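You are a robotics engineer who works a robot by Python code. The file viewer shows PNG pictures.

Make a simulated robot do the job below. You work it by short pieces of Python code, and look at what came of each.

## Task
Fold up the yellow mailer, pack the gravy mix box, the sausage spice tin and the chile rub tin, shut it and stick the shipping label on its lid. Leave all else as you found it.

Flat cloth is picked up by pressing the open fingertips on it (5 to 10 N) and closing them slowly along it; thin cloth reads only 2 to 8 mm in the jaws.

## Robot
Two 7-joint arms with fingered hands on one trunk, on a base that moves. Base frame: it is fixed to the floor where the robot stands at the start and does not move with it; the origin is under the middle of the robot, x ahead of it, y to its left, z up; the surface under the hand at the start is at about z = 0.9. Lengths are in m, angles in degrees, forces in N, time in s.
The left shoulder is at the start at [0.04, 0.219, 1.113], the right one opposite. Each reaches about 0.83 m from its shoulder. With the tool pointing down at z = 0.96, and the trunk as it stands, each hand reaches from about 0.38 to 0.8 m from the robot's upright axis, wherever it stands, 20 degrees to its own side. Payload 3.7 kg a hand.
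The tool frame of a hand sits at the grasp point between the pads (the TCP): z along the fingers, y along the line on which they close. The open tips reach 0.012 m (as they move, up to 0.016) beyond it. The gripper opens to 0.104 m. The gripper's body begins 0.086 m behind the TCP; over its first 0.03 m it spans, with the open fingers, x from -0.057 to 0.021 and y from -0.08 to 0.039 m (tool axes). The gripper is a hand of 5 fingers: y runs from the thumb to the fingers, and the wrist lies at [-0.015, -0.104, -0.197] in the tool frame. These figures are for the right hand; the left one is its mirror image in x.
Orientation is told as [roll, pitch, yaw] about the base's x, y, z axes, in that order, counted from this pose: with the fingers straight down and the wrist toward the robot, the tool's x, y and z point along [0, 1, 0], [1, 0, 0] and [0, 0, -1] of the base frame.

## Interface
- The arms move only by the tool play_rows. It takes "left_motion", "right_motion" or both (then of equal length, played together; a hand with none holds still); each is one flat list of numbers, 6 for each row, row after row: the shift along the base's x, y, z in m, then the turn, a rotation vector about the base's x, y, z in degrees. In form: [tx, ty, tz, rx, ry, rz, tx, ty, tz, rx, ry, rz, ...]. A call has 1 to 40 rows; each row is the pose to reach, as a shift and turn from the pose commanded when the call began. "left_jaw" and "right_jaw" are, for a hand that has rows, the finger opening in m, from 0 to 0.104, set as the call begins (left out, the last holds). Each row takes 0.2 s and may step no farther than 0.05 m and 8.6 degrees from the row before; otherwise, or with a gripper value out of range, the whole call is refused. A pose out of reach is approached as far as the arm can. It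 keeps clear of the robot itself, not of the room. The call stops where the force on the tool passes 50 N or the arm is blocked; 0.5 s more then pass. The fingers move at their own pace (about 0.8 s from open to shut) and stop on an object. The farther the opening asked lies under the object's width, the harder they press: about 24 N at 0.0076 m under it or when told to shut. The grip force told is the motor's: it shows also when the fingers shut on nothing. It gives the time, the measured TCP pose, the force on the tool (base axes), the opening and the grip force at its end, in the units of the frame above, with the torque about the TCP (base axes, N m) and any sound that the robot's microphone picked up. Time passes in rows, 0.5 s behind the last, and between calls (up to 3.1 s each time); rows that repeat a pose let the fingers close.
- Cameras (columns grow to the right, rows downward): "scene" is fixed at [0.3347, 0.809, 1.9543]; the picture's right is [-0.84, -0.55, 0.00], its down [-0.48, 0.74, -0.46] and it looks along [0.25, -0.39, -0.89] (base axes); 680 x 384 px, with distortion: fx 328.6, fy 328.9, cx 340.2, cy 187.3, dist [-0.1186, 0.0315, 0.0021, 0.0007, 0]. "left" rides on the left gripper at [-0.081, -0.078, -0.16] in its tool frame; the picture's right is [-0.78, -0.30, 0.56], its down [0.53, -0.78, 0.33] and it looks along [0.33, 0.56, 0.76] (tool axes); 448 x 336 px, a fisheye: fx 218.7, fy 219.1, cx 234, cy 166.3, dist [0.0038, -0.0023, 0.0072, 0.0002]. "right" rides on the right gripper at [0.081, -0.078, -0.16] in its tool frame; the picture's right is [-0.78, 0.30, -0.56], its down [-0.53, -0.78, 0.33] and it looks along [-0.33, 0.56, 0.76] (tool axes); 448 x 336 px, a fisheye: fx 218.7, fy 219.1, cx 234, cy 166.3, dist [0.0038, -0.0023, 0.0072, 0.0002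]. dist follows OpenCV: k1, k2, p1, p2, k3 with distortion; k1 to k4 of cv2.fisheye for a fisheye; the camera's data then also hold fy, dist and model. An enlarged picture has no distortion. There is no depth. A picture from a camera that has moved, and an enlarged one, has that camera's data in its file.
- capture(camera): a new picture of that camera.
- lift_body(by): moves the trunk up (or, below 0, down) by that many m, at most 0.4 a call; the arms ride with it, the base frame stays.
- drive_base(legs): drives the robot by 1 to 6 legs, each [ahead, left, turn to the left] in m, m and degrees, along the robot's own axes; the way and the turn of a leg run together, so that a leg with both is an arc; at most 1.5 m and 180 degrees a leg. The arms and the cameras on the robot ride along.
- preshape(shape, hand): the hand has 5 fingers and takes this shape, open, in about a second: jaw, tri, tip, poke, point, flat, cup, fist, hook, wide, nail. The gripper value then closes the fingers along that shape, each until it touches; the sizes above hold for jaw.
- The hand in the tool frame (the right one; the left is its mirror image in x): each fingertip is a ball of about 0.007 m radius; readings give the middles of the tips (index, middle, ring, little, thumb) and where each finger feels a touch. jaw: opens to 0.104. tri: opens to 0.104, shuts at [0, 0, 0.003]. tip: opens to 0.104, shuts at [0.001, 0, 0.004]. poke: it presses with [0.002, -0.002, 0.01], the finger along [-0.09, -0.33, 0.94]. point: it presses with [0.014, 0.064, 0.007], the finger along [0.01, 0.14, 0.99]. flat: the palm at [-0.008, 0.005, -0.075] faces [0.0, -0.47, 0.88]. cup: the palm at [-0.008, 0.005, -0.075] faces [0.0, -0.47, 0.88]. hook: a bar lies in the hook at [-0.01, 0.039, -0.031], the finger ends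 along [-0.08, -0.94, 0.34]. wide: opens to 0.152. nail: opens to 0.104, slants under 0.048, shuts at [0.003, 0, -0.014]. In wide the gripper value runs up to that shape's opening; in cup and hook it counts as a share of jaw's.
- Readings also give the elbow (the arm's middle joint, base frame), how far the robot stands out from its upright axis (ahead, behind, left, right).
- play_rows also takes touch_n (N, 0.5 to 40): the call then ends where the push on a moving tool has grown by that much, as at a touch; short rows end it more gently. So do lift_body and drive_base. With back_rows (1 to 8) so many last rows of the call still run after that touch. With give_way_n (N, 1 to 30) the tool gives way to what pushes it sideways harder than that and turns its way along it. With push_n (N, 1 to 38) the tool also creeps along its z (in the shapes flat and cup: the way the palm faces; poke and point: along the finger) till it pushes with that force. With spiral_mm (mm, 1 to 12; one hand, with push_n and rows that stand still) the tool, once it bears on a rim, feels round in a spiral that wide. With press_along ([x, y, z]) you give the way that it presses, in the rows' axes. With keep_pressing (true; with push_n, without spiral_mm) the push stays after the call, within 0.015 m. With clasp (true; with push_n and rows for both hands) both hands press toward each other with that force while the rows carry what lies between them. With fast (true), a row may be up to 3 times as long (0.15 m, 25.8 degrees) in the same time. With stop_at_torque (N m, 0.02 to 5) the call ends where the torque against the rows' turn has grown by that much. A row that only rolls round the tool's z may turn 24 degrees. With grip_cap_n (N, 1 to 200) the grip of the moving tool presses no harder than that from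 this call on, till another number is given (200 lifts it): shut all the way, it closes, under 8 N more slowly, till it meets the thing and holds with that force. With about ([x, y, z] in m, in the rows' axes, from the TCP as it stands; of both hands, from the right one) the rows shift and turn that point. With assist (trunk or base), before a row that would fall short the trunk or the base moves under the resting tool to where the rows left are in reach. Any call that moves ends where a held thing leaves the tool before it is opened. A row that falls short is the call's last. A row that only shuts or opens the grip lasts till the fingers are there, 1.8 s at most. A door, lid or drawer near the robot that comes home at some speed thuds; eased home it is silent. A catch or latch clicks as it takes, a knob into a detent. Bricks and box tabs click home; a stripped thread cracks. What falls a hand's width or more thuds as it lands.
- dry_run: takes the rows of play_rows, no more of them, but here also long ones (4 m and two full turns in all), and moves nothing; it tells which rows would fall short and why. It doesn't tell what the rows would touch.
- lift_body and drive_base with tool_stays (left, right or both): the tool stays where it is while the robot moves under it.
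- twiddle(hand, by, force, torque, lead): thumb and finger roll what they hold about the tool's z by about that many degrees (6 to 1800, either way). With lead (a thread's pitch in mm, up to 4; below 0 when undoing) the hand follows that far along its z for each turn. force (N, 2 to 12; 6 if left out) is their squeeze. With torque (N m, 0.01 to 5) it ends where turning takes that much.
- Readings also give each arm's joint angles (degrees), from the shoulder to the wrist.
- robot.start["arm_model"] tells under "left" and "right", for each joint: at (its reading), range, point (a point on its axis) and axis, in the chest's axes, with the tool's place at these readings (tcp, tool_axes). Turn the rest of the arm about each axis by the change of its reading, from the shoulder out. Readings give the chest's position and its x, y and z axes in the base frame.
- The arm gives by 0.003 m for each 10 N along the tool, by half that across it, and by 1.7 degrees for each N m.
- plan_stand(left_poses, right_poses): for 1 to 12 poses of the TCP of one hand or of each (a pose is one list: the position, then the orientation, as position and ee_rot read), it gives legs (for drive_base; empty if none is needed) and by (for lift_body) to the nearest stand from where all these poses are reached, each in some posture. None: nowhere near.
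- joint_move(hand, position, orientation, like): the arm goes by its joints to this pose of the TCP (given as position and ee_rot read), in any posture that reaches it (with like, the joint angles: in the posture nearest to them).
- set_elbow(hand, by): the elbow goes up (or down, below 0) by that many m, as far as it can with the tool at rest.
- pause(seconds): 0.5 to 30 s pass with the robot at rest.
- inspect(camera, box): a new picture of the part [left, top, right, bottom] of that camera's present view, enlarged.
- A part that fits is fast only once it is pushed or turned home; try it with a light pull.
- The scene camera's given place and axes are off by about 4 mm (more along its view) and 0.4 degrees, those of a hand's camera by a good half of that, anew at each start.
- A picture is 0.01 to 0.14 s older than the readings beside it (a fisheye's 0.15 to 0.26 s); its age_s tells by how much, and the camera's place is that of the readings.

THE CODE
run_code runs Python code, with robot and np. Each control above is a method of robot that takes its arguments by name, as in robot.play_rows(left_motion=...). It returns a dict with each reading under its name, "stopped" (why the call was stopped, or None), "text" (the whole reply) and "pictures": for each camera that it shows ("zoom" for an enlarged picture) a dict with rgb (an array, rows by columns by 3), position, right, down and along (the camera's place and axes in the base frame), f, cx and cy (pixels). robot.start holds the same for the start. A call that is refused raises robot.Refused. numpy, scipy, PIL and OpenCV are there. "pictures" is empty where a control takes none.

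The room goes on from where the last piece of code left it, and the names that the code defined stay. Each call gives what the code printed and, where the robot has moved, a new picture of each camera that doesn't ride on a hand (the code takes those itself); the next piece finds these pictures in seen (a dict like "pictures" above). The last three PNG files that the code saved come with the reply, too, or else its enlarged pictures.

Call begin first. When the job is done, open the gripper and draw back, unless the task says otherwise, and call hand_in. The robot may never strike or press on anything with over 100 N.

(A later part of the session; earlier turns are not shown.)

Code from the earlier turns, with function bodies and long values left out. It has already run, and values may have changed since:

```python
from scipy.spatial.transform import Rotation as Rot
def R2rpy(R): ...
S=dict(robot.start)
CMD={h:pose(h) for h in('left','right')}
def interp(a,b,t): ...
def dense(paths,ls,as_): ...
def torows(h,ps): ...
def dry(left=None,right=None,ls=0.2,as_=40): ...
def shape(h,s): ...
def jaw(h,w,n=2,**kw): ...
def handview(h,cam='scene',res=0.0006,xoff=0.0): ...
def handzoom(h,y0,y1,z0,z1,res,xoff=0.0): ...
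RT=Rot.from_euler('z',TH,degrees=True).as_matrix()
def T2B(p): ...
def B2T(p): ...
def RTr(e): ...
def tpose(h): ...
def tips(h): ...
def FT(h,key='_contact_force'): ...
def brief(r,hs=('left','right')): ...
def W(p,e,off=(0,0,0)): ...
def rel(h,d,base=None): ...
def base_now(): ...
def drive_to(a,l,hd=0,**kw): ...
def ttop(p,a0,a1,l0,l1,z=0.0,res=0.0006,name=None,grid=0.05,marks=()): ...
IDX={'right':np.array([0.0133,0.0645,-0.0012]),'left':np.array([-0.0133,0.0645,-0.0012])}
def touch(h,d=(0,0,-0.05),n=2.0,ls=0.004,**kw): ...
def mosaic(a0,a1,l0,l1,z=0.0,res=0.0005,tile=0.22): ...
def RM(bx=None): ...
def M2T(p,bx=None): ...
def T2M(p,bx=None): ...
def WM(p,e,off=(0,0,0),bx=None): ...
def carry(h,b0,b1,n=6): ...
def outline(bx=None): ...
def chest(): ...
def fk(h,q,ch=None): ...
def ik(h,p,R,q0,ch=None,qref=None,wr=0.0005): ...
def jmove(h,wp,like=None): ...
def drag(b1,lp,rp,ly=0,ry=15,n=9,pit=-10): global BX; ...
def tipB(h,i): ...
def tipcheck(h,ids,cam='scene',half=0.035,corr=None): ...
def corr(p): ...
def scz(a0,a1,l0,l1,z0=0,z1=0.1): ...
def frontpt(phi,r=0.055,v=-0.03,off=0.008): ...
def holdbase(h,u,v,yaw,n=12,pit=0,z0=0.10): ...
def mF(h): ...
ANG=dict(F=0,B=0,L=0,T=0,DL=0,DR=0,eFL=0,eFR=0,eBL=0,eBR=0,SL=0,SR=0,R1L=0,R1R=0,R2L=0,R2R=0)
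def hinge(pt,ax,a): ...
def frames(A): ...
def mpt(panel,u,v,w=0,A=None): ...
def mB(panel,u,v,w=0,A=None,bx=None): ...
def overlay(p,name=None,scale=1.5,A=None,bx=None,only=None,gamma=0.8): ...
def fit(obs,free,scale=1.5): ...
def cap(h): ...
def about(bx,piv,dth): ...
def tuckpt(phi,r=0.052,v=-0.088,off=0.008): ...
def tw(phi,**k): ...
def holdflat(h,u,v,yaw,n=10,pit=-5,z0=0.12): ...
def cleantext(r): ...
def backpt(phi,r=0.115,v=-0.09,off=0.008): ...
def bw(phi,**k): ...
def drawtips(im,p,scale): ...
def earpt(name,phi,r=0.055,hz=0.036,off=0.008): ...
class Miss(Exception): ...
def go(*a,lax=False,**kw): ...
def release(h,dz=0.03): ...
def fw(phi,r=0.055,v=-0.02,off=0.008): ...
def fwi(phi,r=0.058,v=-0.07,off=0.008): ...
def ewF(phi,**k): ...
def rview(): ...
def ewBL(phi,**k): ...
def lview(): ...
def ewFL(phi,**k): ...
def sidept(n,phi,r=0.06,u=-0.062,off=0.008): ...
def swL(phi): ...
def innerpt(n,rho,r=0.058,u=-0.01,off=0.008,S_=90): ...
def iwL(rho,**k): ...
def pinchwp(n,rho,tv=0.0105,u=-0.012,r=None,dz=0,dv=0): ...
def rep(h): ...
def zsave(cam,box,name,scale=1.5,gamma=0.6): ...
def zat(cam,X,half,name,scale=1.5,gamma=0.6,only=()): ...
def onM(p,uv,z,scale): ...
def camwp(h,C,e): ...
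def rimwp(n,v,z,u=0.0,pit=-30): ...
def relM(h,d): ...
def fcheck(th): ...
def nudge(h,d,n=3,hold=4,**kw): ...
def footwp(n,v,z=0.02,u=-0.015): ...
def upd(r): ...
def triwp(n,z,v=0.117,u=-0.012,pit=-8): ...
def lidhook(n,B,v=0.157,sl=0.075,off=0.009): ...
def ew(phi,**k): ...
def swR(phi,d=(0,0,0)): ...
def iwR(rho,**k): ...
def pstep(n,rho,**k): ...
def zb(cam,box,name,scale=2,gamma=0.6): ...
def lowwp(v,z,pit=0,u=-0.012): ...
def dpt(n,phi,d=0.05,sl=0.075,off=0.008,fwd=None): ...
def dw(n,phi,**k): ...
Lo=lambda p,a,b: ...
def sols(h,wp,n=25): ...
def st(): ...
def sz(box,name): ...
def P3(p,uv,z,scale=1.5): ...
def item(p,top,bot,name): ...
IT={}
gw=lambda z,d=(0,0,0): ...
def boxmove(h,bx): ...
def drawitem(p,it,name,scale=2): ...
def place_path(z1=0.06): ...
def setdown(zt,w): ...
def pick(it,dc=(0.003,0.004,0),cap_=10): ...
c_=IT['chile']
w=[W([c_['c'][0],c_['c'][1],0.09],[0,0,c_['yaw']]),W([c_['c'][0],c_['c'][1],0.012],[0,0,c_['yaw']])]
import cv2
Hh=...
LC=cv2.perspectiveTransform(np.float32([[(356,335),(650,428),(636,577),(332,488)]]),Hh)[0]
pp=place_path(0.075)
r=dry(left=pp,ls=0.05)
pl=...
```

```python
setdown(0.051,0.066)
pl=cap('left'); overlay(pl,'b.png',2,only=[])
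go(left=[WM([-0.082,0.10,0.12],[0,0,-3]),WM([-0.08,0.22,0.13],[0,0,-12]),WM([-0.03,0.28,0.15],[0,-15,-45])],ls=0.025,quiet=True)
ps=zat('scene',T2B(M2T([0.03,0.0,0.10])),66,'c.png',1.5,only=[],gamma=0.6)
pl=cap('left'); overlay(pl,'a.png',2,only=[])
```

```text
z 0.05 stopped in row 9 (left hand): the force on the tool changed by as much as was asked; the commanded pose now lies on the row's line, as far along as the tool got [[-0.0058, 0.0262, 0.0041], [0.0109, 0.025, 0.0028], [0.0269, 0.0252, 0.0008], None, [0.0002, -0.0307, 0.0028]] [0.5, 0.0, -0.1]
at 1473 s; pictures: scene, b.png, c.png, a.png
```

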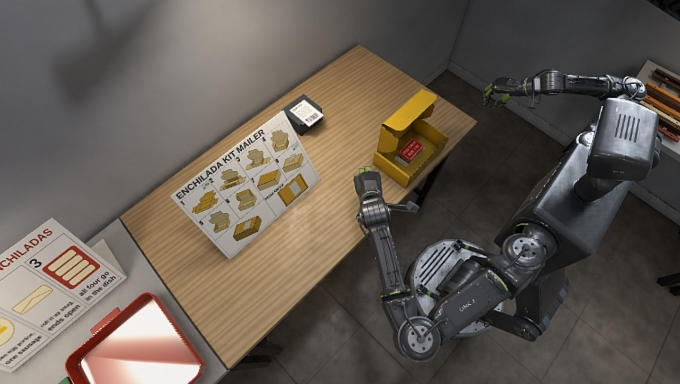

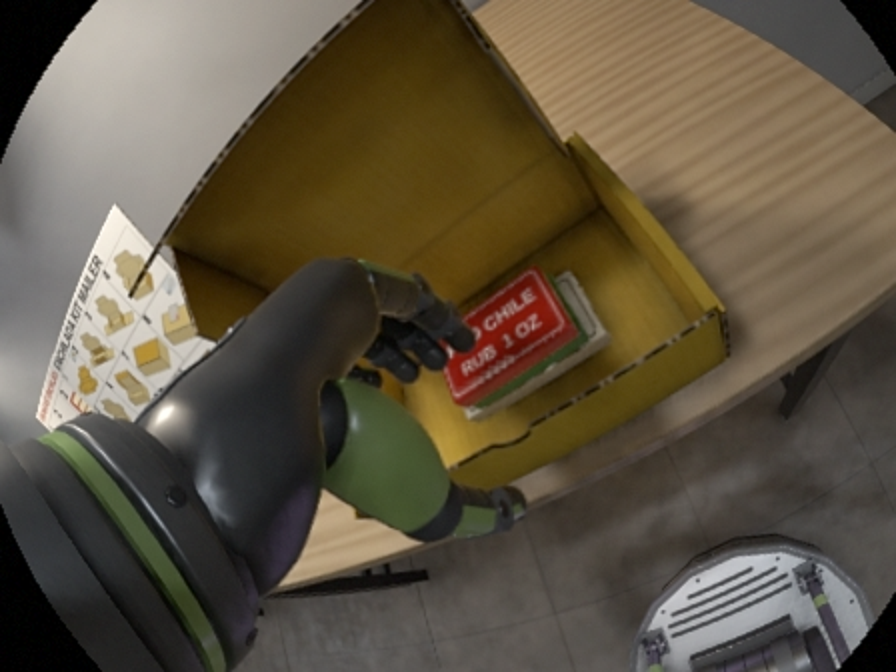

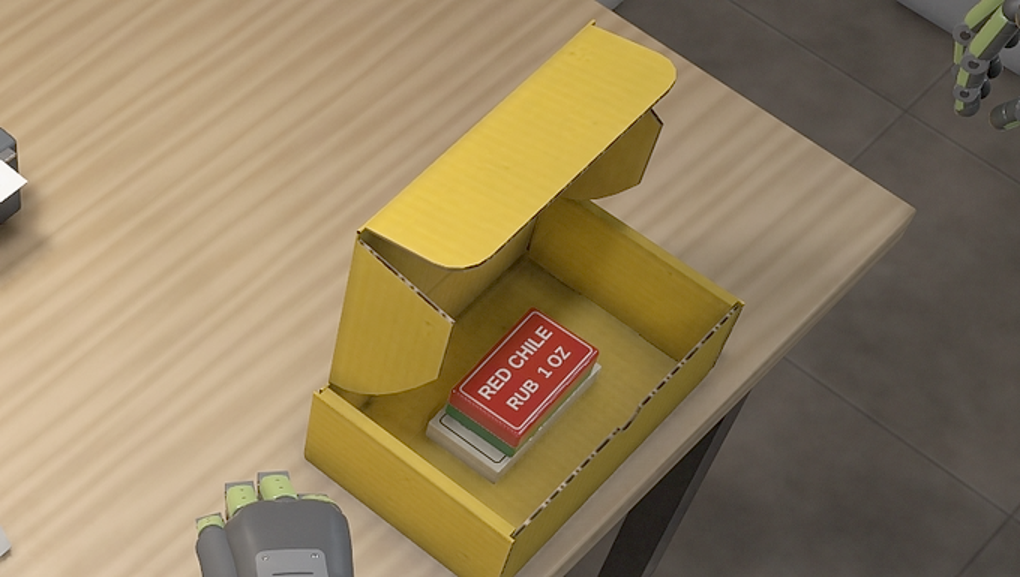

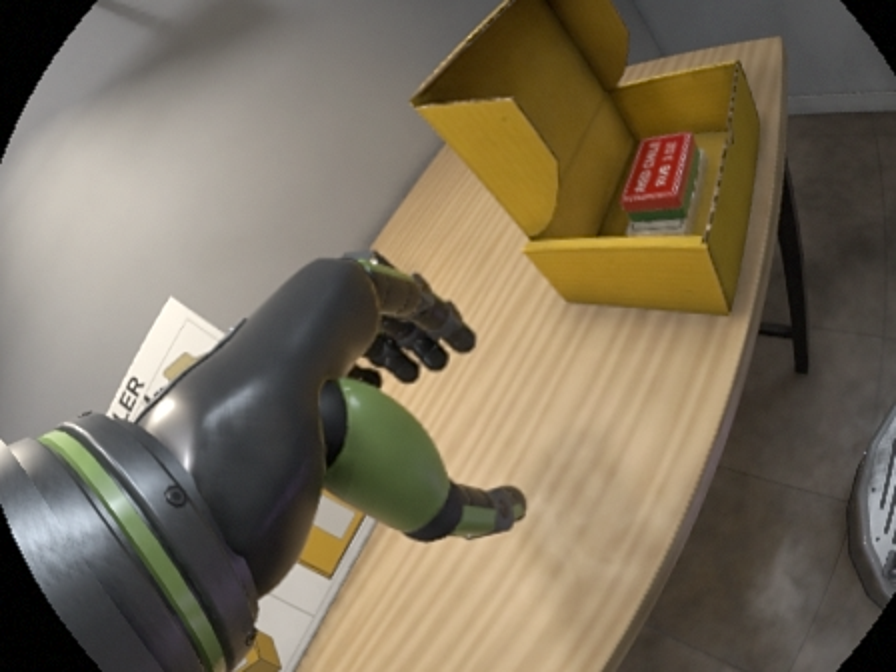

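```python
fit([(ps,'SR',-0.078,-0.1973,(744,304)),(ps,'base',0.077,0.1198,(305,454)),(ps,'SL',0.078,0.1973,(316,392)),(ps,'SL',-0.078,0.1973,(510,538)),(ps,'L',0.305,0.1098,(358,232)),(ps,'L',0.305,-0.1098,(593,21)),(ps,'DL',0.2735,0.1768,(454,321)),(ps,'DR',0.2735,-0.1768,(662,125))],['a','l','t','L'])
shape('right','jaw'); jaw('right',0.104,n=5,quiet=True); print(S['right_fingertips'])
shape('left','point')
HG=np.array([0.079,0.0782])
def lidpt(al,s,off=0.0085,hg=None):
    hg=HG if hg is None else hg; a=np.radians(al)
    return hg+s*np.array([-np.cos(a),np.sin(a)])+off*np.array([np.sin(a),np.cos(a)])
def tuckpt(al,T,r,off=0.0095,hg=None):
    b=np.radians(al-T); return lidpt(al,0.151,0,hg)+r*np.array([-np.cos(b),np.sin(b)])+off*np.array([np.sin(b),np.cos(b)])
FO=np.array([0,0.0585,0.0035])
def hookwp(al,s=None,off=0.0085,dz=0,v=0.004,pit=None):
    s=np.interp(al,[35,87],[0.116,0.136]) if s is None else s
    q=lidpt(al,s,off); pit=np.interp(al,[35,87],[-22,6]) if pit is None else pit
    return WM([q[0],v,q[1]+dz],[0,pit,0],FO)
ph1=[WM([0.05,-0.22,0.27],[0,0,5],FO),hookwp(87,off=0.025,dz=0.075),hookwp(87,off=0.025),hookwp(87),hookwp(70),hookwp(50),hookwp(35)]
dry(right=ph1,ls=0.1)
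bs=lambda d=(0,0,0): WM(np.array([0.092,0.02,0.045])+d,[0,-15,-82],IDX['left'])
dry(left=[bs((0.0,0.22,0.09)),bs((0.02,0.1,0.05)),bs((0.015,0,0)),bs()],ls=0.1)
```

```text
{'a': 0.0955, 'l': 0.3323, 't': 0.78, 'L': 7.4259} res mm [-1.8, 0.7, 1.5, 0.6, 0.9, -1.9, 1.9, -0.1, 0.5, -0.7, 1.2, 0.0, -2.7, 1.1, -1.5, 0.5]
[[0.0063, 0.0581, 0.0033], [-0.0115, 0.0592, 0.004], [-0.0276, 0.06, -0.0002], [-0.0429, 0.0576, -0.0195], [0.0, -0.0597, 0.0021]]
every row is in reach
right fingertips at the last pose, as now bent (base frame): [[0.477, 0.099, 1.052], [0.475, 0.082, 1.051], [0.471, 0.066, 1.055], [0.458, 0.052, 1.072], [0.368, 0.113, 1.009]]
every row is in reach
left fingertips at the last pose, as now bent (base frame): [[0.579, 0.087, 0.945], [0.608, 0.171, 0.974], [0.623, 0.173, 0.981], [0.635, 0.175, 0.983], [0.577, 0.126, 0.961]]
at 1477 s; pictures: scene
```

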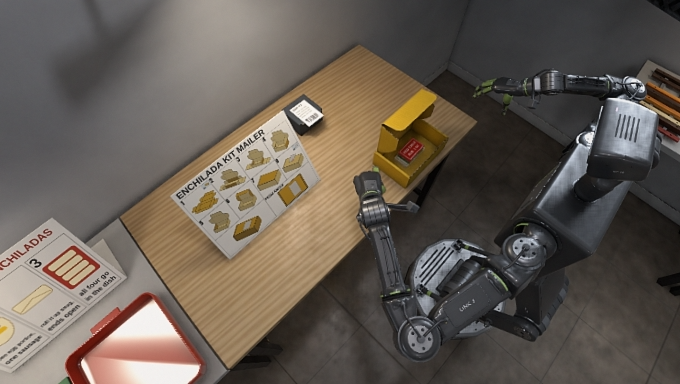

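```python
go(right=[WM([0.05,-0.24,0.285],[0,0,5],FO),hookwp(87,off=0.025,dz=0.075)],quiet=True)
go(right=[hookwp(87,off=0.025)],ls=0.012,quiet=True,hold=1); st()
for al in ([87,83,80],[76,72]):
    go(right=[hookwp(a) for a in al],ls=0.004,hold=2,quiet=True); print(al[-1],end=' '); st()
    if np.linalg.norm(mF('right'))>4: break
pl=cap('left'); overlay(pl,'a.png',2,only=['SL','F'])
pr=cap('right'); overlay(pr,'b.png',2,only=[])
ps=zat('scene',T2B(M2T([0.03,0.0,0.10])),66,'c.png',1.5,only=['SL','F','SR'],gamma=0.6)
```

```text
L [-0.09, 0.22, 0.1] R [-0.03, -0.04, -0.14] [0.0019 0.2284 0.1655] [0.0963 0.0133 0.2152]
80 L [-0.17, 0.02, 0.13] R [0.76, 0.47, 0.69] [0.0019 0.2285 0.1654] [0.0569 0.0123 0.2099]
72 L [-0.44, 0.05, 0.46] R [1.64, 0.48, 1.46] [0.002  0.2285 0.1654] [0.0398 0.0121 0.2028]
at 1487 s; pictures: scene, a.png, b.png, c.png
```

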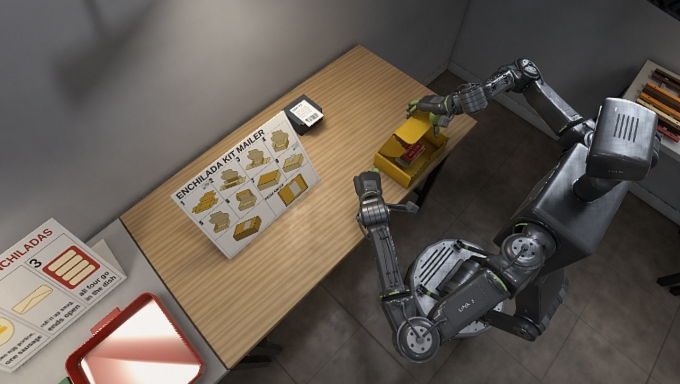

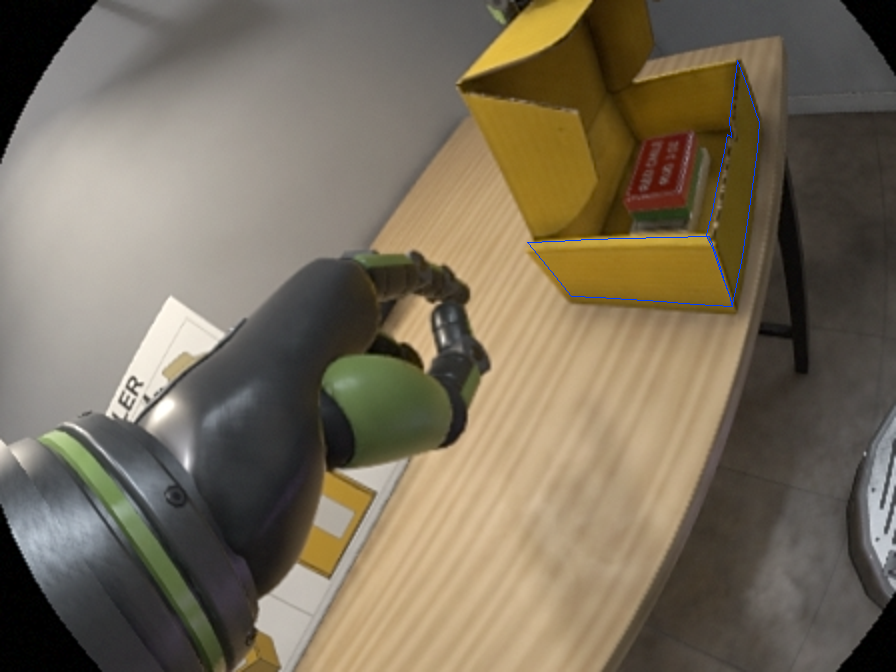

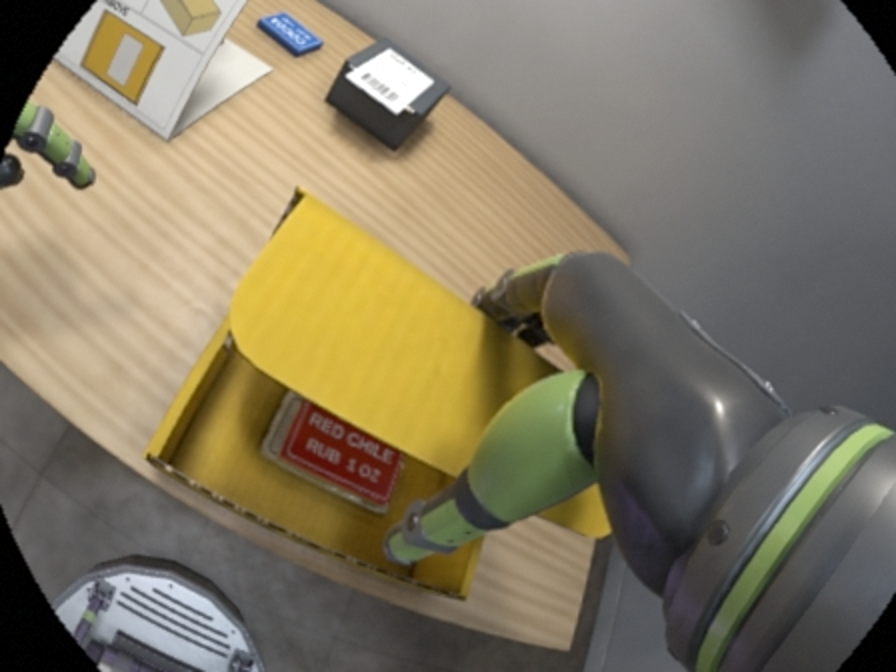

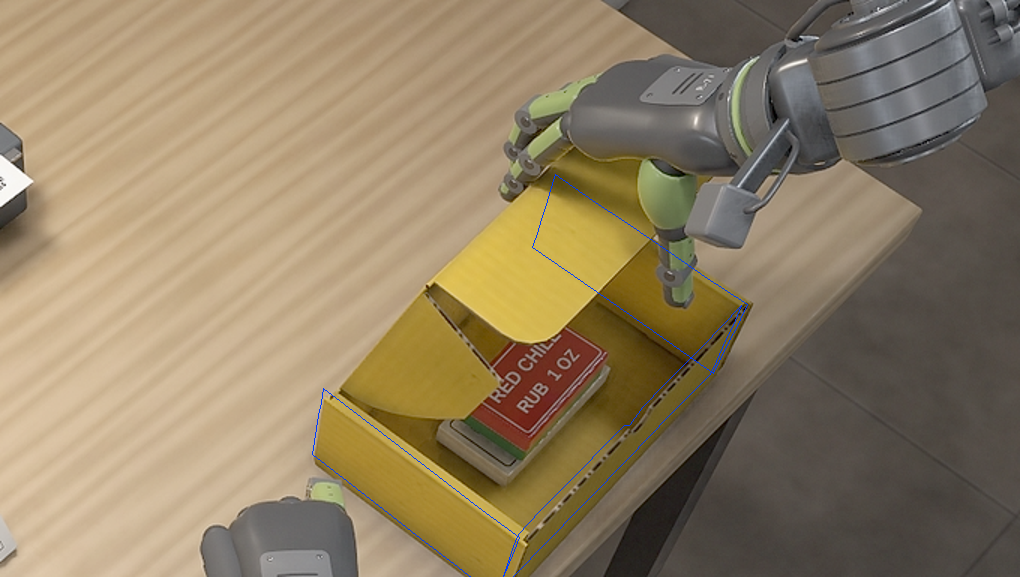

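```python
z1=zb('left',(295,15,345,65),'a.png',2)
z2=zb('left',(255,90,305,140),'b.png',2)
```

```text
at 1487 s; pictures: a.png, b.png
```

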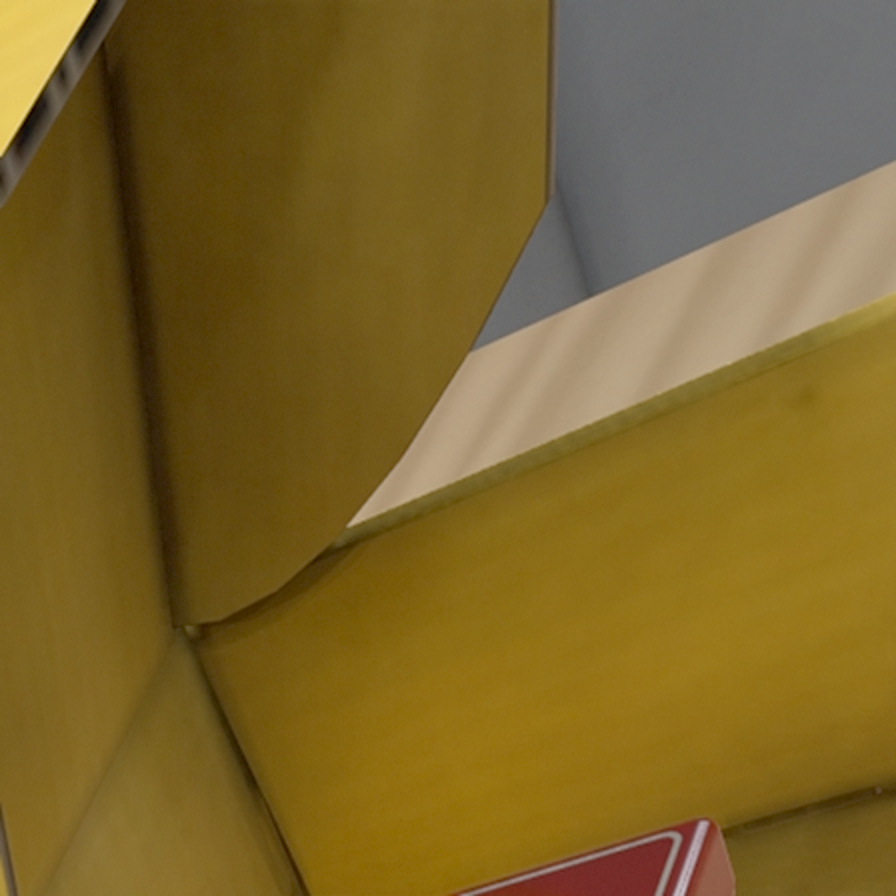

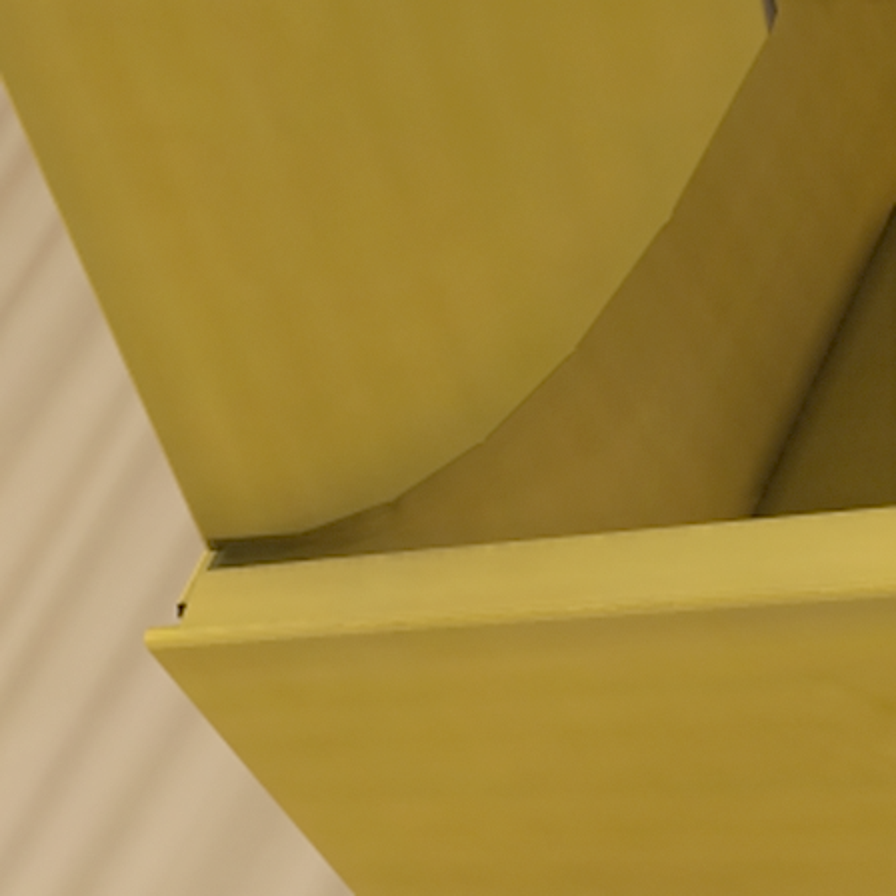

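```python
HG=np.array([0.076,0.0782])
for al in ([67,62],[57,52],[47,42]):
    go(right=[hookwp(a) for a in al],ls=0.004,hold=2,quiet=True); print(al[-1],end=' '); st()
    if np.linalg.norm(mF('right'))>5: break
pl=cap('left'); overlay(pl,'a.png',2,only=['SL','F'])
pr=cap('right'); overlay(pr,'b.png',2,only=[])
ps=zat('scene',T2B(M2T([0.0,0.0,0.09])),60,'c.png',1.5,only=[],gamma=0.6)
```

```text
62 L [-0.25, -0.05, -0.09] R [1.34, -0.13, 1.1] [0.0019 0.2284 0.1651] [0.0162 0.0132 0.1907]
52 L [-0.07, -0.34, 0.08] R [1.46, 0.41, 2.3] [0.0019 0.2284 0.1654] [-0.0011  0.0124  0.1756]
42 L [-0.06, -0.39, 0.02] R [-0.05, -0.35, 2.19] [0.0016 0.2284 0.1656] [-0.0076  0.012   0.1647]
at 1495 s; pictures: scene, a.png, b.png, c.png
```

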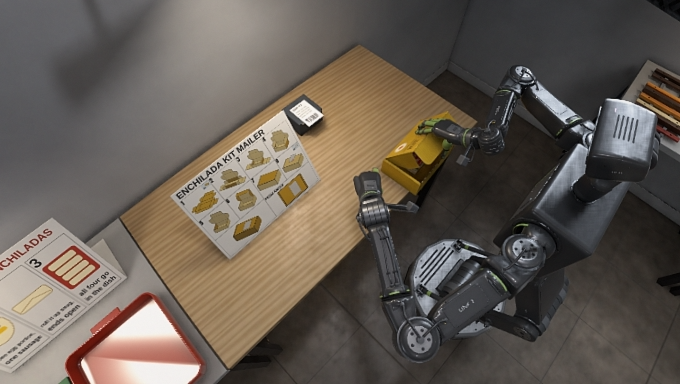

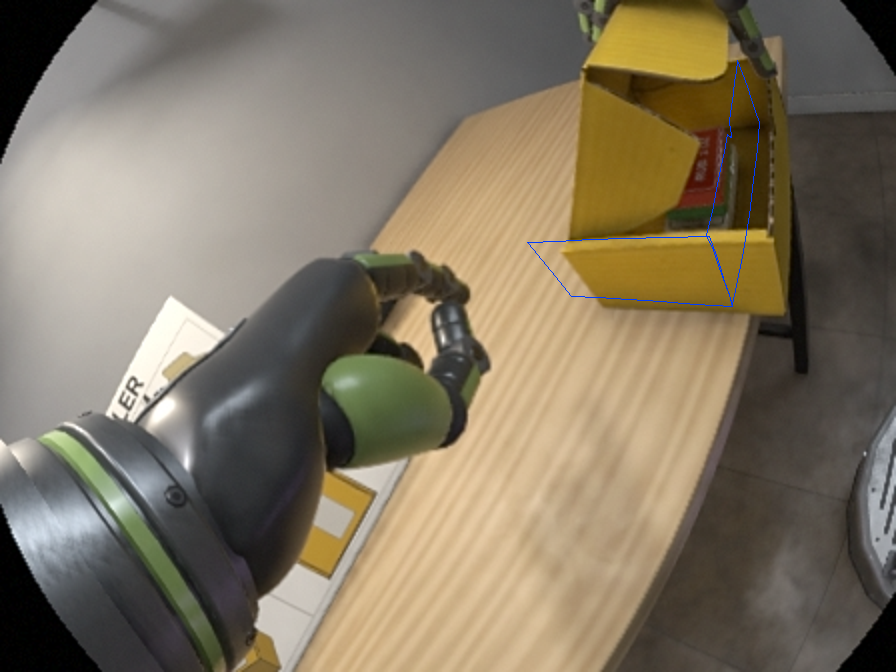

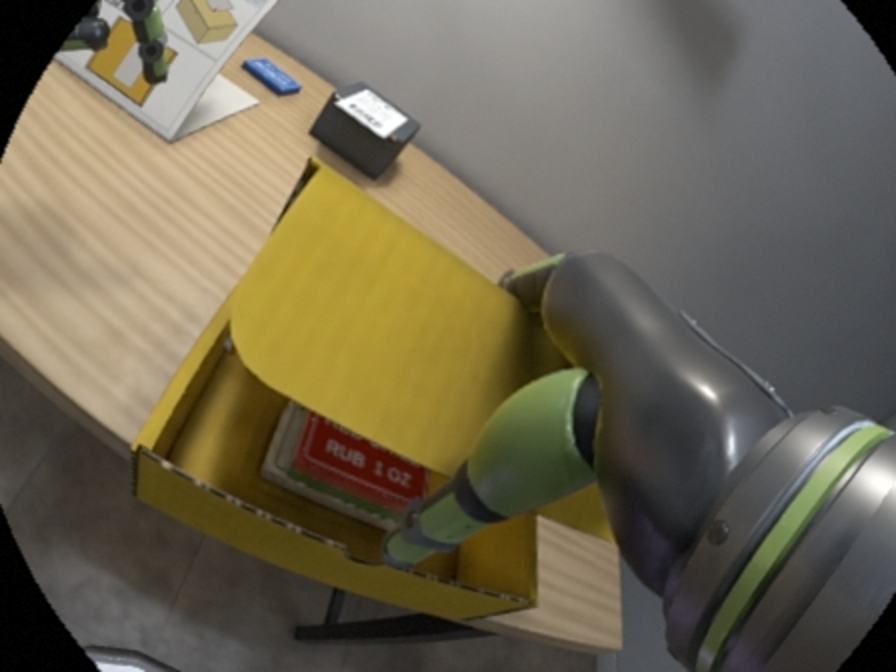

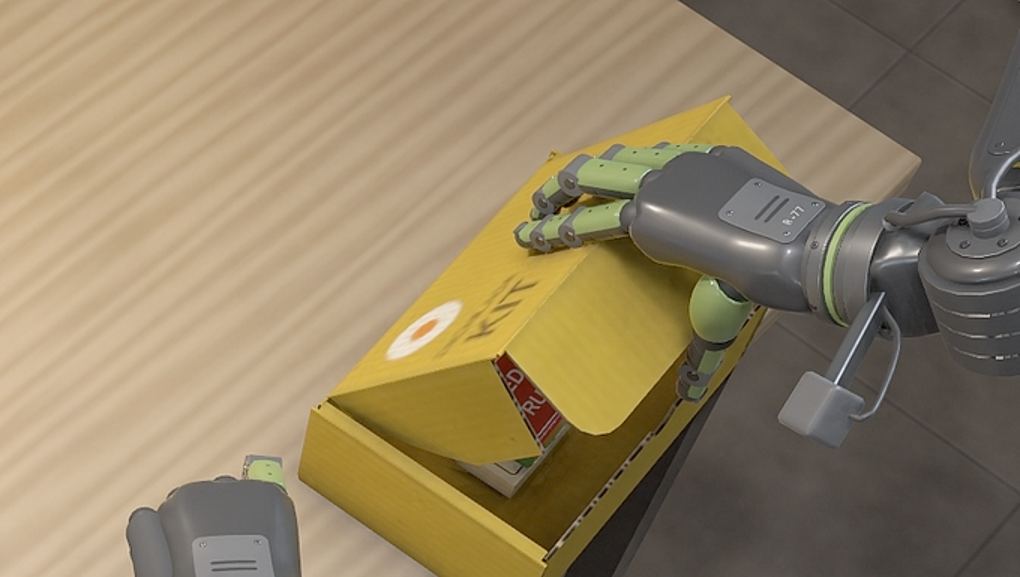

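```python
ANG.update(B=90,L=30)
obs=[(ps,'base',0.077,0.1198,(300,477)),(ps,'SL',0.078,0.1973,(313,408)),(ps,'SL',-0.078,0.1973,(543,564)),(ps,'L',0.305,0.1098,(497,359)),(ps,'L',0.305,-0.1098,(728,97)),(ps,'DL',0.2735,0.1768,(541,451)),(ps,'SR',0.078,-0.1973,(554,151)),(ps,'L',0.154,0.1098,(329,398))]
fit(obs,['a','l','t','L','B'])
print(T2M(tips('right')).round(4),S['right_touch'])
overlay(ps,'c.png',1.5,only=['F','B','L','T','DL','SL'],gamma=0.6)
```

```text
{'a': 0.0588, 'l': 0.3325, 't': 3.9031, 'L': 33.182, 'B': 91.2387} res mm [-0.2, 0.1, 0.6, -1.0, 0.7, 0.4, -0.1, -1.4, 0.8, 0.6, -0.0, 0.3, -1.4, 1.1, -0.4, -0.0]
[[ 0.0297  0.0097  0.1647]
 [ 0.0293 -0.0072  0.1644]
 [ 0.0279 -0.0233  0.1687]
 [ 0.0185 -0.0381  0.1856]
 [-0.0851  0.0109  0.1297]] [[0.009, 0.0327, -0.0468], None, None, None, [0.0047, -0.0394, -0.0377]]
at 1495 s; pictures: c.png
```

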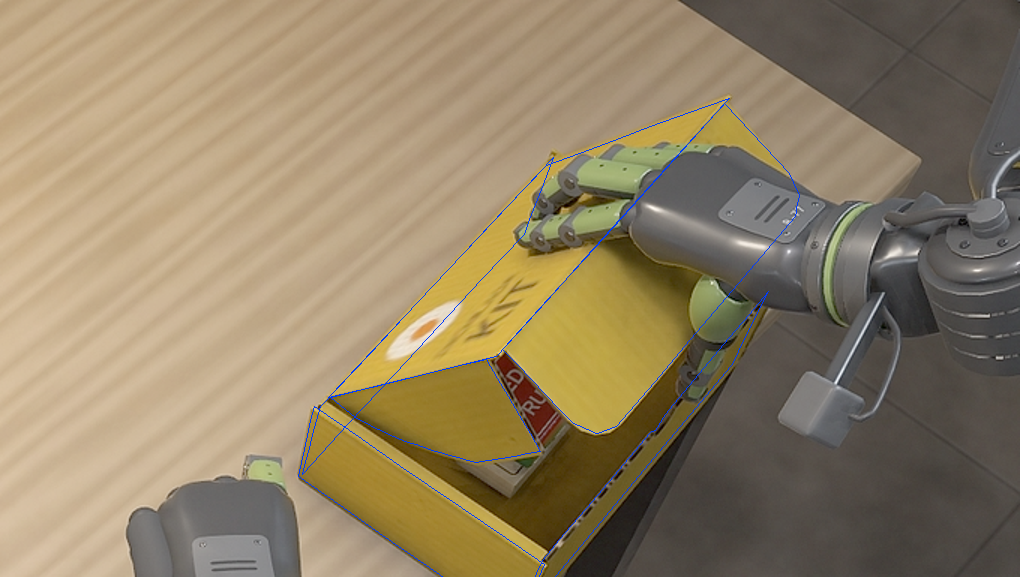

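```python
HG=np.array([0.0753,0.0782])
al0=180-ANG['B']-ANG['L']; c0=lidpt(al0,0.151,0)
p,R=CMD['right']; pm=T2M(B2T(p)); Rm=RM().T@RT.T@R
corner_tool=Rm.T@(np.array([c0[0],pm[1],c0[1]])-pm); print(al0,c0,corner_tool.round(4))
def cagewp(al,back,rot):
    c=lidpt(al,0.151,0); Rr=Rot.from_euler('y',-rot,degrees=True).as_matrix()@Rm
    return WM([c[0]+back,pm[1],c[1]],Rr,corner_tool)
for al,back,rot in ((52,0.010,3.5),(48,0.022,7.5),(44,0.032,11.5)):
    go(right=[cagewp(al,back,rot)],ls=0.003,as_=2,hold=2,quiet=True); print(al,end=' '); st(); print(S['right_touch'])
    if np.linalg.norm(mF('right'))>6: break
pl=cap('left'); overlay(pl,'a.png',2,only=[])
ps=zat('scene',T2B(M2T([0.02,0.0,0.09])),60,'c.png',1.5,only=[],gamma=0.6)
```

```text
55.57934708857067 [-0.01005492  0.20276138] [ 0.0009  0.0322 -0.046 ]
52 L [-0.22, 0.09, -0.07] R [-2.1, -0.01, 4.5] [0.0506 0.2252 0.1655] [0.035  0.0103 0.1631]
[[0.0088, 0.0311, -0.051], None, None, [-0.0454, 0.0329, -0.0492], [0.0024, -0.0398, -0.0393]]
48 L [0.29, 0.22, -0.04] R [-2.02, 0.41, 3.7] [0.0506 0.2252 0.1656] [0.0408 0.0118 0.1593]
[None, None, None, [-0.0463, 0.029, -0.0547], [0.0033, -0.0421, -0.0378]]
44 L [0.51, -0.08, 0.4] R [-1.69, 0.64, 3.58] [0.0505 0.2252 0.1656] [0.0447 0.0093 0.1565]
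[None, None, None, [-0.0469, 0.0273, -0.0563], [0.0036, -0.0431, -0.0366]]
at 1501 s; pictures: scene, a.png, c.png
```

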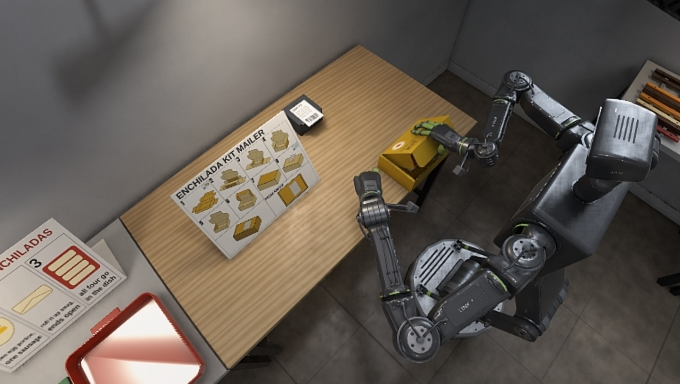

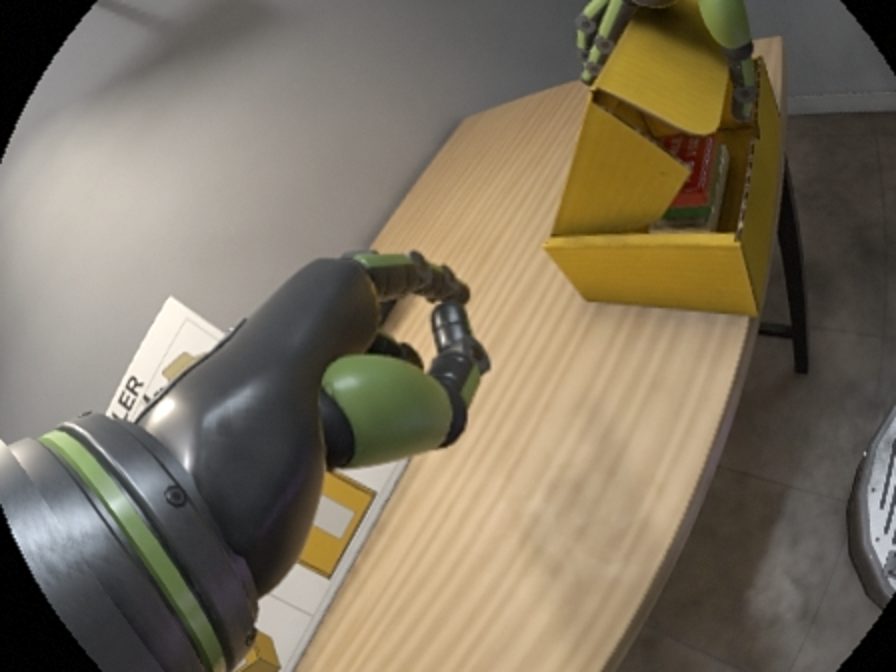

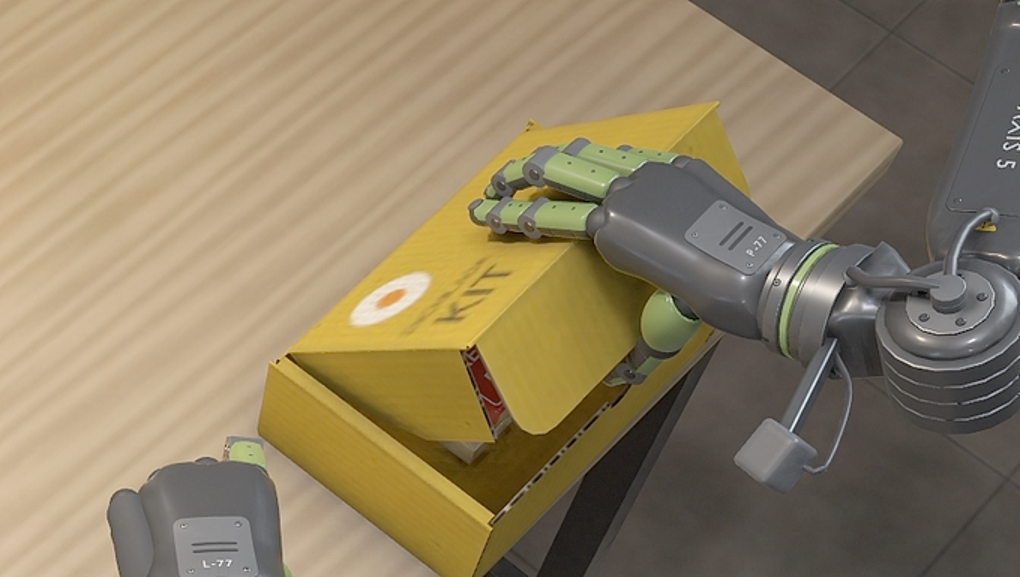

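```python
ANG.update(L=45,T=88)
obs=[(ps,'base',0.077,0.1198,(259,430)),(ps,'SL',0.078,0.1973,(271,364)),(ps,'SL',-0.078,0.1973,(492,527)),(ps,'L',0.305,0.1098,(472,348)),(ps,'L',0.305,-0.1098,(719,102)),(ps,'DL',0.2735,0.1768,(494,441)),(ps,'SR',0.078,-0.1973,(532,121)),(ps,'L',0.154,0.1098,(286,355)),(ps,'T',0.357,0.1045,(514,421))]
fit(obs,['a','l','t','L','B','T'])
print(T2M(tips('right')).round(4))
overlay(ps,'c.png',1.5,only=['F','B','L','T','DL','SL'],gamma=0.6)
```

```text
{'a': 0.0727, 'l': 0.3313, 't': 0.6559, 'L': 40.8448, 'B': 91.5588, 'T': 95.1799} res mm [0.7, 1.5, 1.3, -2.0, -0.3, 0.1, -1.9, 0.1, -0.3, 1.1, 0.8, -1.1, -1.7, 0.6, 1.5, -0.9, -0.1, 0.8]
[[ 0.0303  0.0131  0.1565]
 [ 0.0318 -0.0039  0.1555]
 [ 0.0304 -0.02    0.1595]
 [ 0.0123 -0.033   0.1667]
 [-0.0709  0.0088  0.0994]]
at 1501 s; pictures: c.png
```

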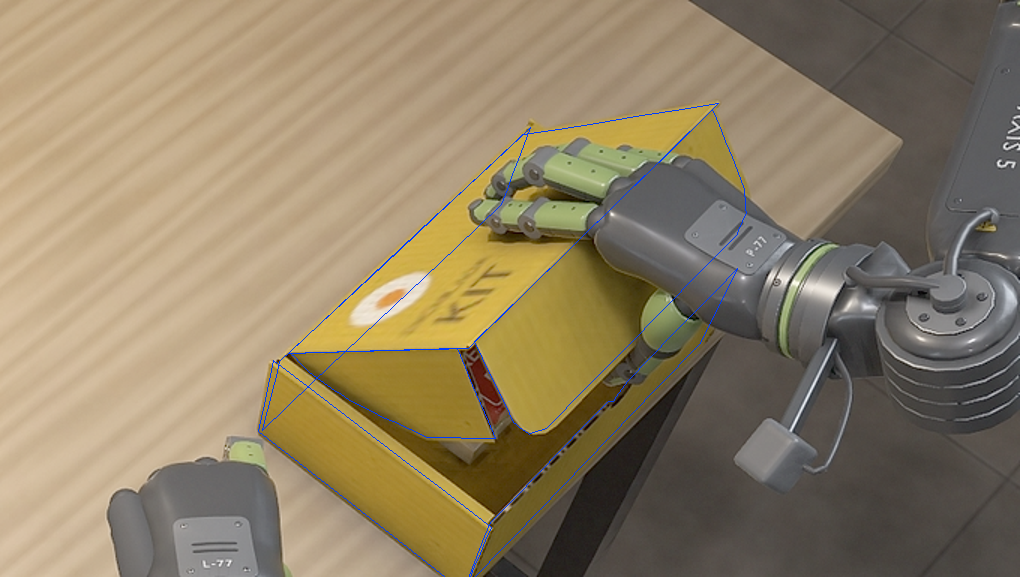

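```python
HG=np.array([0.075,0.0782])
print(S['right_fingertips'], R2rpy(RM().T@RT.T@CMD['right'][1]))
def fwp(al,s,pit,off=0.0085,v=0.004,fo=None):
    q=lidpt(al,s,off); return WM([q[0],v,q[1]],[0,pit,0],FO if fo is None else fo)
go(right=[fwp(47,0.088,-17,off=0.009)],ls=0.003,as_=3,hold=1,quiet=True); st(); print(S['right_touch'])
for al,pit in ((43,-13),(38,-12),(33,-12)):
    go(right=[fwp(al,0.089,pit)],ls=0.003,as_=3,hold=2,quiet=True); print(al,end=' '); st(); print(S['right_touch'])
pl=cap('left'); overlay(pl,'a.png',2,only=[])
ps=zat('scene',T2B(M2T([0.0,0.0,0.09])),60,'c.png',1.5,only=[],gamma=0.6)
```

```text
[[0.0055, 0.0584, 0.0025], [-0.0115, 0.0592, 0.004], [-0.0276, 0.06, -0.0002], [-0.0405, 0.0478, -0.0155], [0.0011, -0.0578, 0.0019]] [  0.71656325 -29.71221435  -0.16857553]
L [0.51, -0.08, 0.4] R [-1.69, 0.64, 3.58] [0.0242 0.2289 0.1655] [0.0212 0.0121 0.1503]
[[0.0063, 0.0524, 0.0052], [-0.0113, 0.0543, 0.0065], None, [-0.0444, 0.0272, -0.0497], [0.0016, -0.0434, -0.0346]]
43 L [0.22, -0.14, 0.29] R [1.51, 0.32, 1.42] [0.0241 0.2289 0.1655] [0.0137 0.0119 0.1467]
[[0.0069, 0.0533, 0.0056], [-0.0117, 0.0547, 0.0067], None, None, [0.0011, -0.0455, -0.0225]]
38 L [0.33, 0.18, -0.4] R [2.1, 0.63, 2.66] [0.0241 0.2291 0.1653] [0.0076 0.012  0.1419]
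[[0.0064, 0.0524, 0.0058], [-0.0103, 0.0533, 0.0069], None, None, [0.002, -0.0515, -0.0147]]
33 L [-0.42, 0.65, -0.06] R [1.03, -0.29, 3.56] [0.0242 0.229  0.1653] [0.0011 0.0125 0.1351]
[[0.006, 0.0516, 0.0074], None, None, None, [0.0, -0.0519, -0.0027]]
at 1510 s; pictures: scene, a.png, c.png
```

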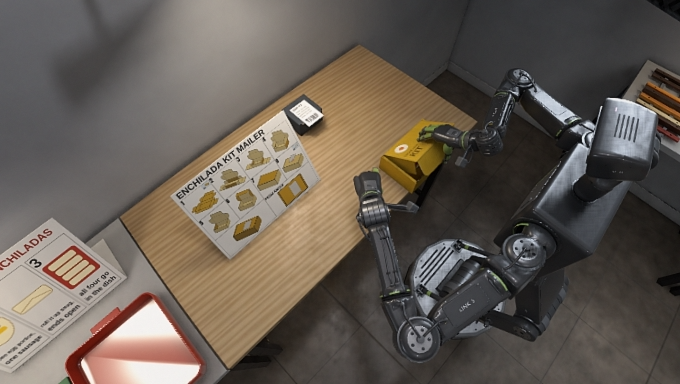

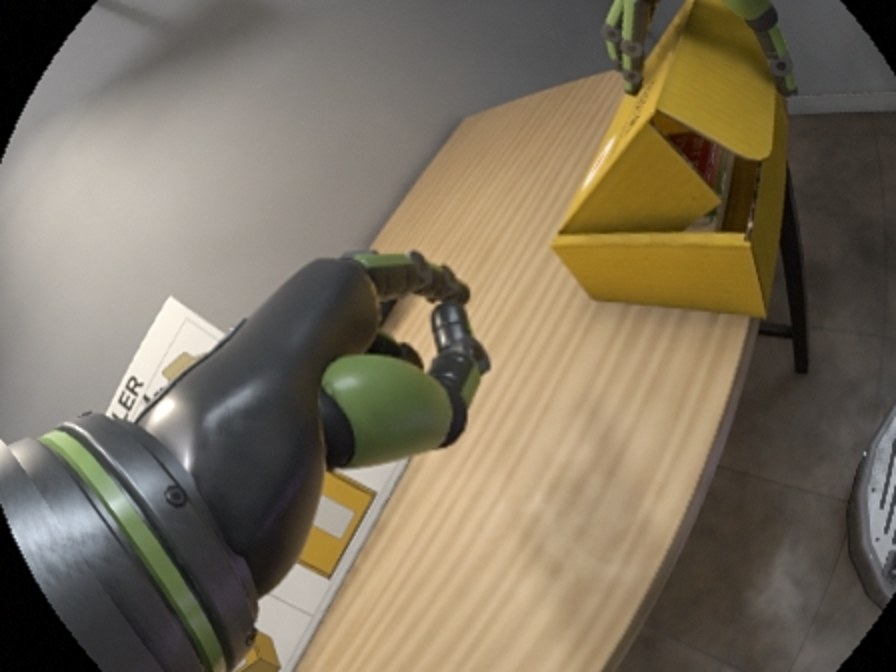

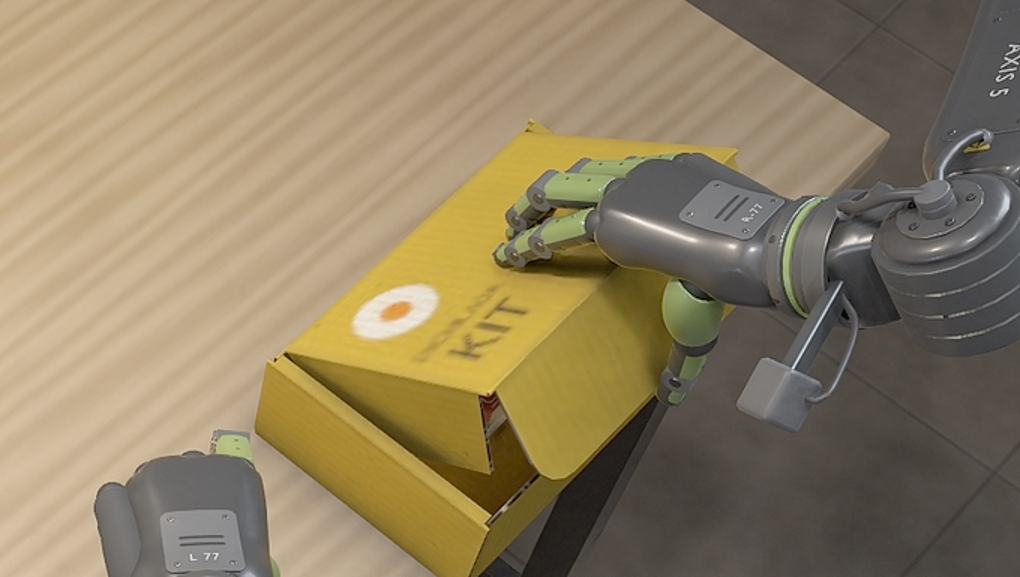

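```python
ANG.update(L=55,T=80)
obs=[(ps,'base',0.077,0.1198,(255,430)),(ps,'SL',0.078,0.1973,(267,362)),(ps,'SL',-0.078,0.1973,(488,527)),(ps,'L',0.305,0.1098,(490,394)),(ps,'L',0.305,-0.1098,(738,150)),(ps,'DL',0.2735,0.1768,(490,473)),(ps,'SR',0.078,-0.1973,(531,120)),(ps,'L',0.154,0.1098,(283,353)),(ps,'T',0.357,0.1045,(537,469))]
fit(obs,['a','l','t','L','B','T'])
print(T2M(tips('right')).round(4),'tuck tip',mpt('T',0.3745,0),'corner',mpt('L',0.305,0))
overlay(ps,'c.png',1.5,only=['F','B','L','T','DL','SL'],gamma=0.6)
bs=lambda d=(0,0,0): WM(np.array([0.0865,0.012,0.045])+d,[0,-15,-85],IDX['left'])
dry(left=[bs((0.01,0.22,0.09)),bs((0.025,0.1,0.05)),bs((0.018,0,0)),bs()],ls=0.1)
```

```text
{'a': 0.0656, 'l': 0.3307, 't': 0.1194, 'L': 51.6248, 'B': 91.9235, 'T': 79.7826} res mm [0.7, 0.4, 1.6, -1.8, -0.6, 0.4, -1.2, 0.6, -0.9, 1.0, 0.6, -1.0, -1.6, 1.2, 1.7, -0.3, 0.0, -0.2]
[[ 0.008   0.0132  0.1351]
 [ 0.0115 -0.004   0.1368]
 [ 0.0122 -0.0206  0.1412]
 [ 0.0051 -0.0357  0.1591]
 [-0.1036  0.0057  0.1138]] tuck tip [-0.09759709  0.          0.12018097] corner [-0.04704254  0.          0.16787255]
every row is in reach
left fingertips at the last pose, as now bent (base frame): [[0.543, 0.086, 0.942], [0.576, 0.166, 0.979], [0.592, 0.167, 0.984], [0.604, 0.168, 0.988], [0.544, 0.124, 0.96]]
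at 1512 s; pictures: scene, c.png
```

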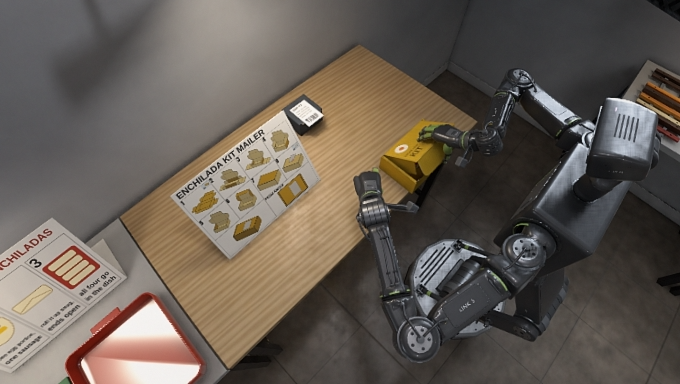

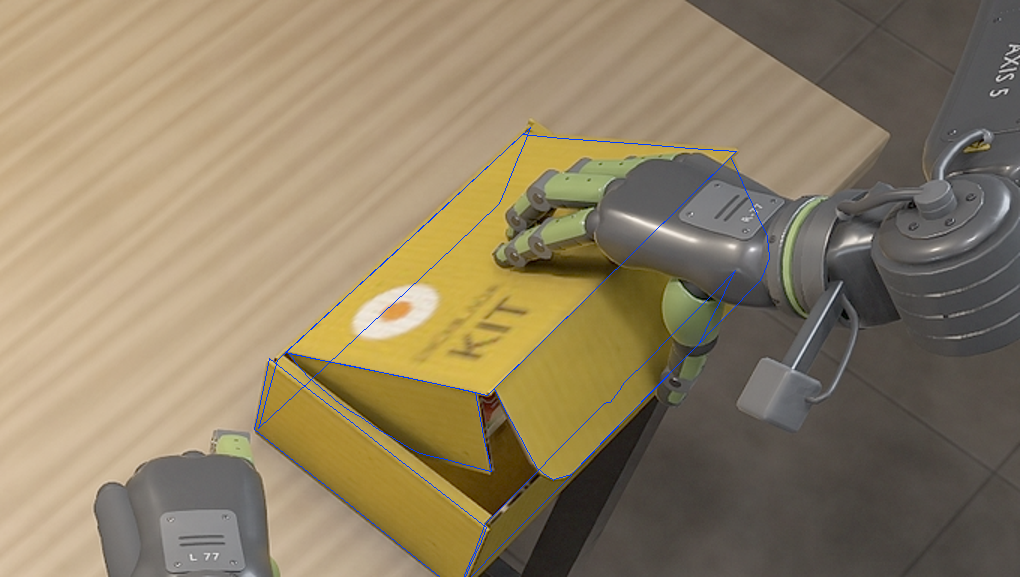

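```python
HG=np.array([0.0745,0.0782])
F0=np.array([0.009,0.1355])   # finger ball in box (u,z)
def fq(q,pit,w,v=0.004): return WM([q[0],v,q[1]],[0,pit,0],[0,w/2+0.0065,np.interp(w,[0.06,0.08,0.104],[0.0055,0.0048,0.0035])])
go(right=[fq(F0+[-0.001,0.0005],-5,0.104),fq(F0+[0,0],9,0.104)],ls=0.003,as_=3,hold=1,quiet=True); st(); print(S['right_touch'])
for w in (0.097,0.090):
    go(right=[fq(F0,9,w)],right_jaw=w,grip_cap_n=15,ls=0.004,hold=2,quiet=True,lax=True); st(); print(S['right_touch'])
print(T2M(tips('right')).round(4),S['right_fingertips'])
pl=cap('left'); overlay(pl,'a.png',2,only=[])
ps=zat('scene',T2B(M2T([0.0,0.0,0.09])),60,'c.png',1.5,only=['F','B','L','T','DL','SL'],gamma=0.6)
```

```text
L [-0.42, 0.65, -0.06] R [1.03, -0.29, 3.56] [0.0288 0.23   0.1653] [0.0093 0.0128 0.1365]
[None, [-0.0097, 0.056, 0.0093], None, None, None]
L [0.14, 0.01, -0.2] R [0.98, 0.4, 0.93] [0.0291 0.2298 0.1653] [0.0074 0.0127 0.1356]
[None, [-0.0119, 0.0535, 0.0102], None, None, None]
L [0.08, 0.3, 0.05] R [0.53, 0.23, 0.9] [0.029  0.2299 0.1652] [0.0032 0.0109 0.1345]
[[0.0045, 0.0417, 0.0118], None, None, None, None]
[[ 0.0032  0.0109  0.1345]
 [ 0.0093 -0.0054  0.1361]
 [ 0.0068 -0.0209  0.1402]
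 [ 0.0095 -0.0363  0.1549]
 [-0.0853  0.0057  0.1499]] [[0.0053, 0.0452, 0.0064], [-0.011, 0.0509, 0.0039], [-0.0266, 0.0478, 0.0002], [-0.0418, 0.0481, -0.0148], [0.0004, -0.0446, 0.0049]]
at 1519 s; pictures: scene, a.png, c.png
```

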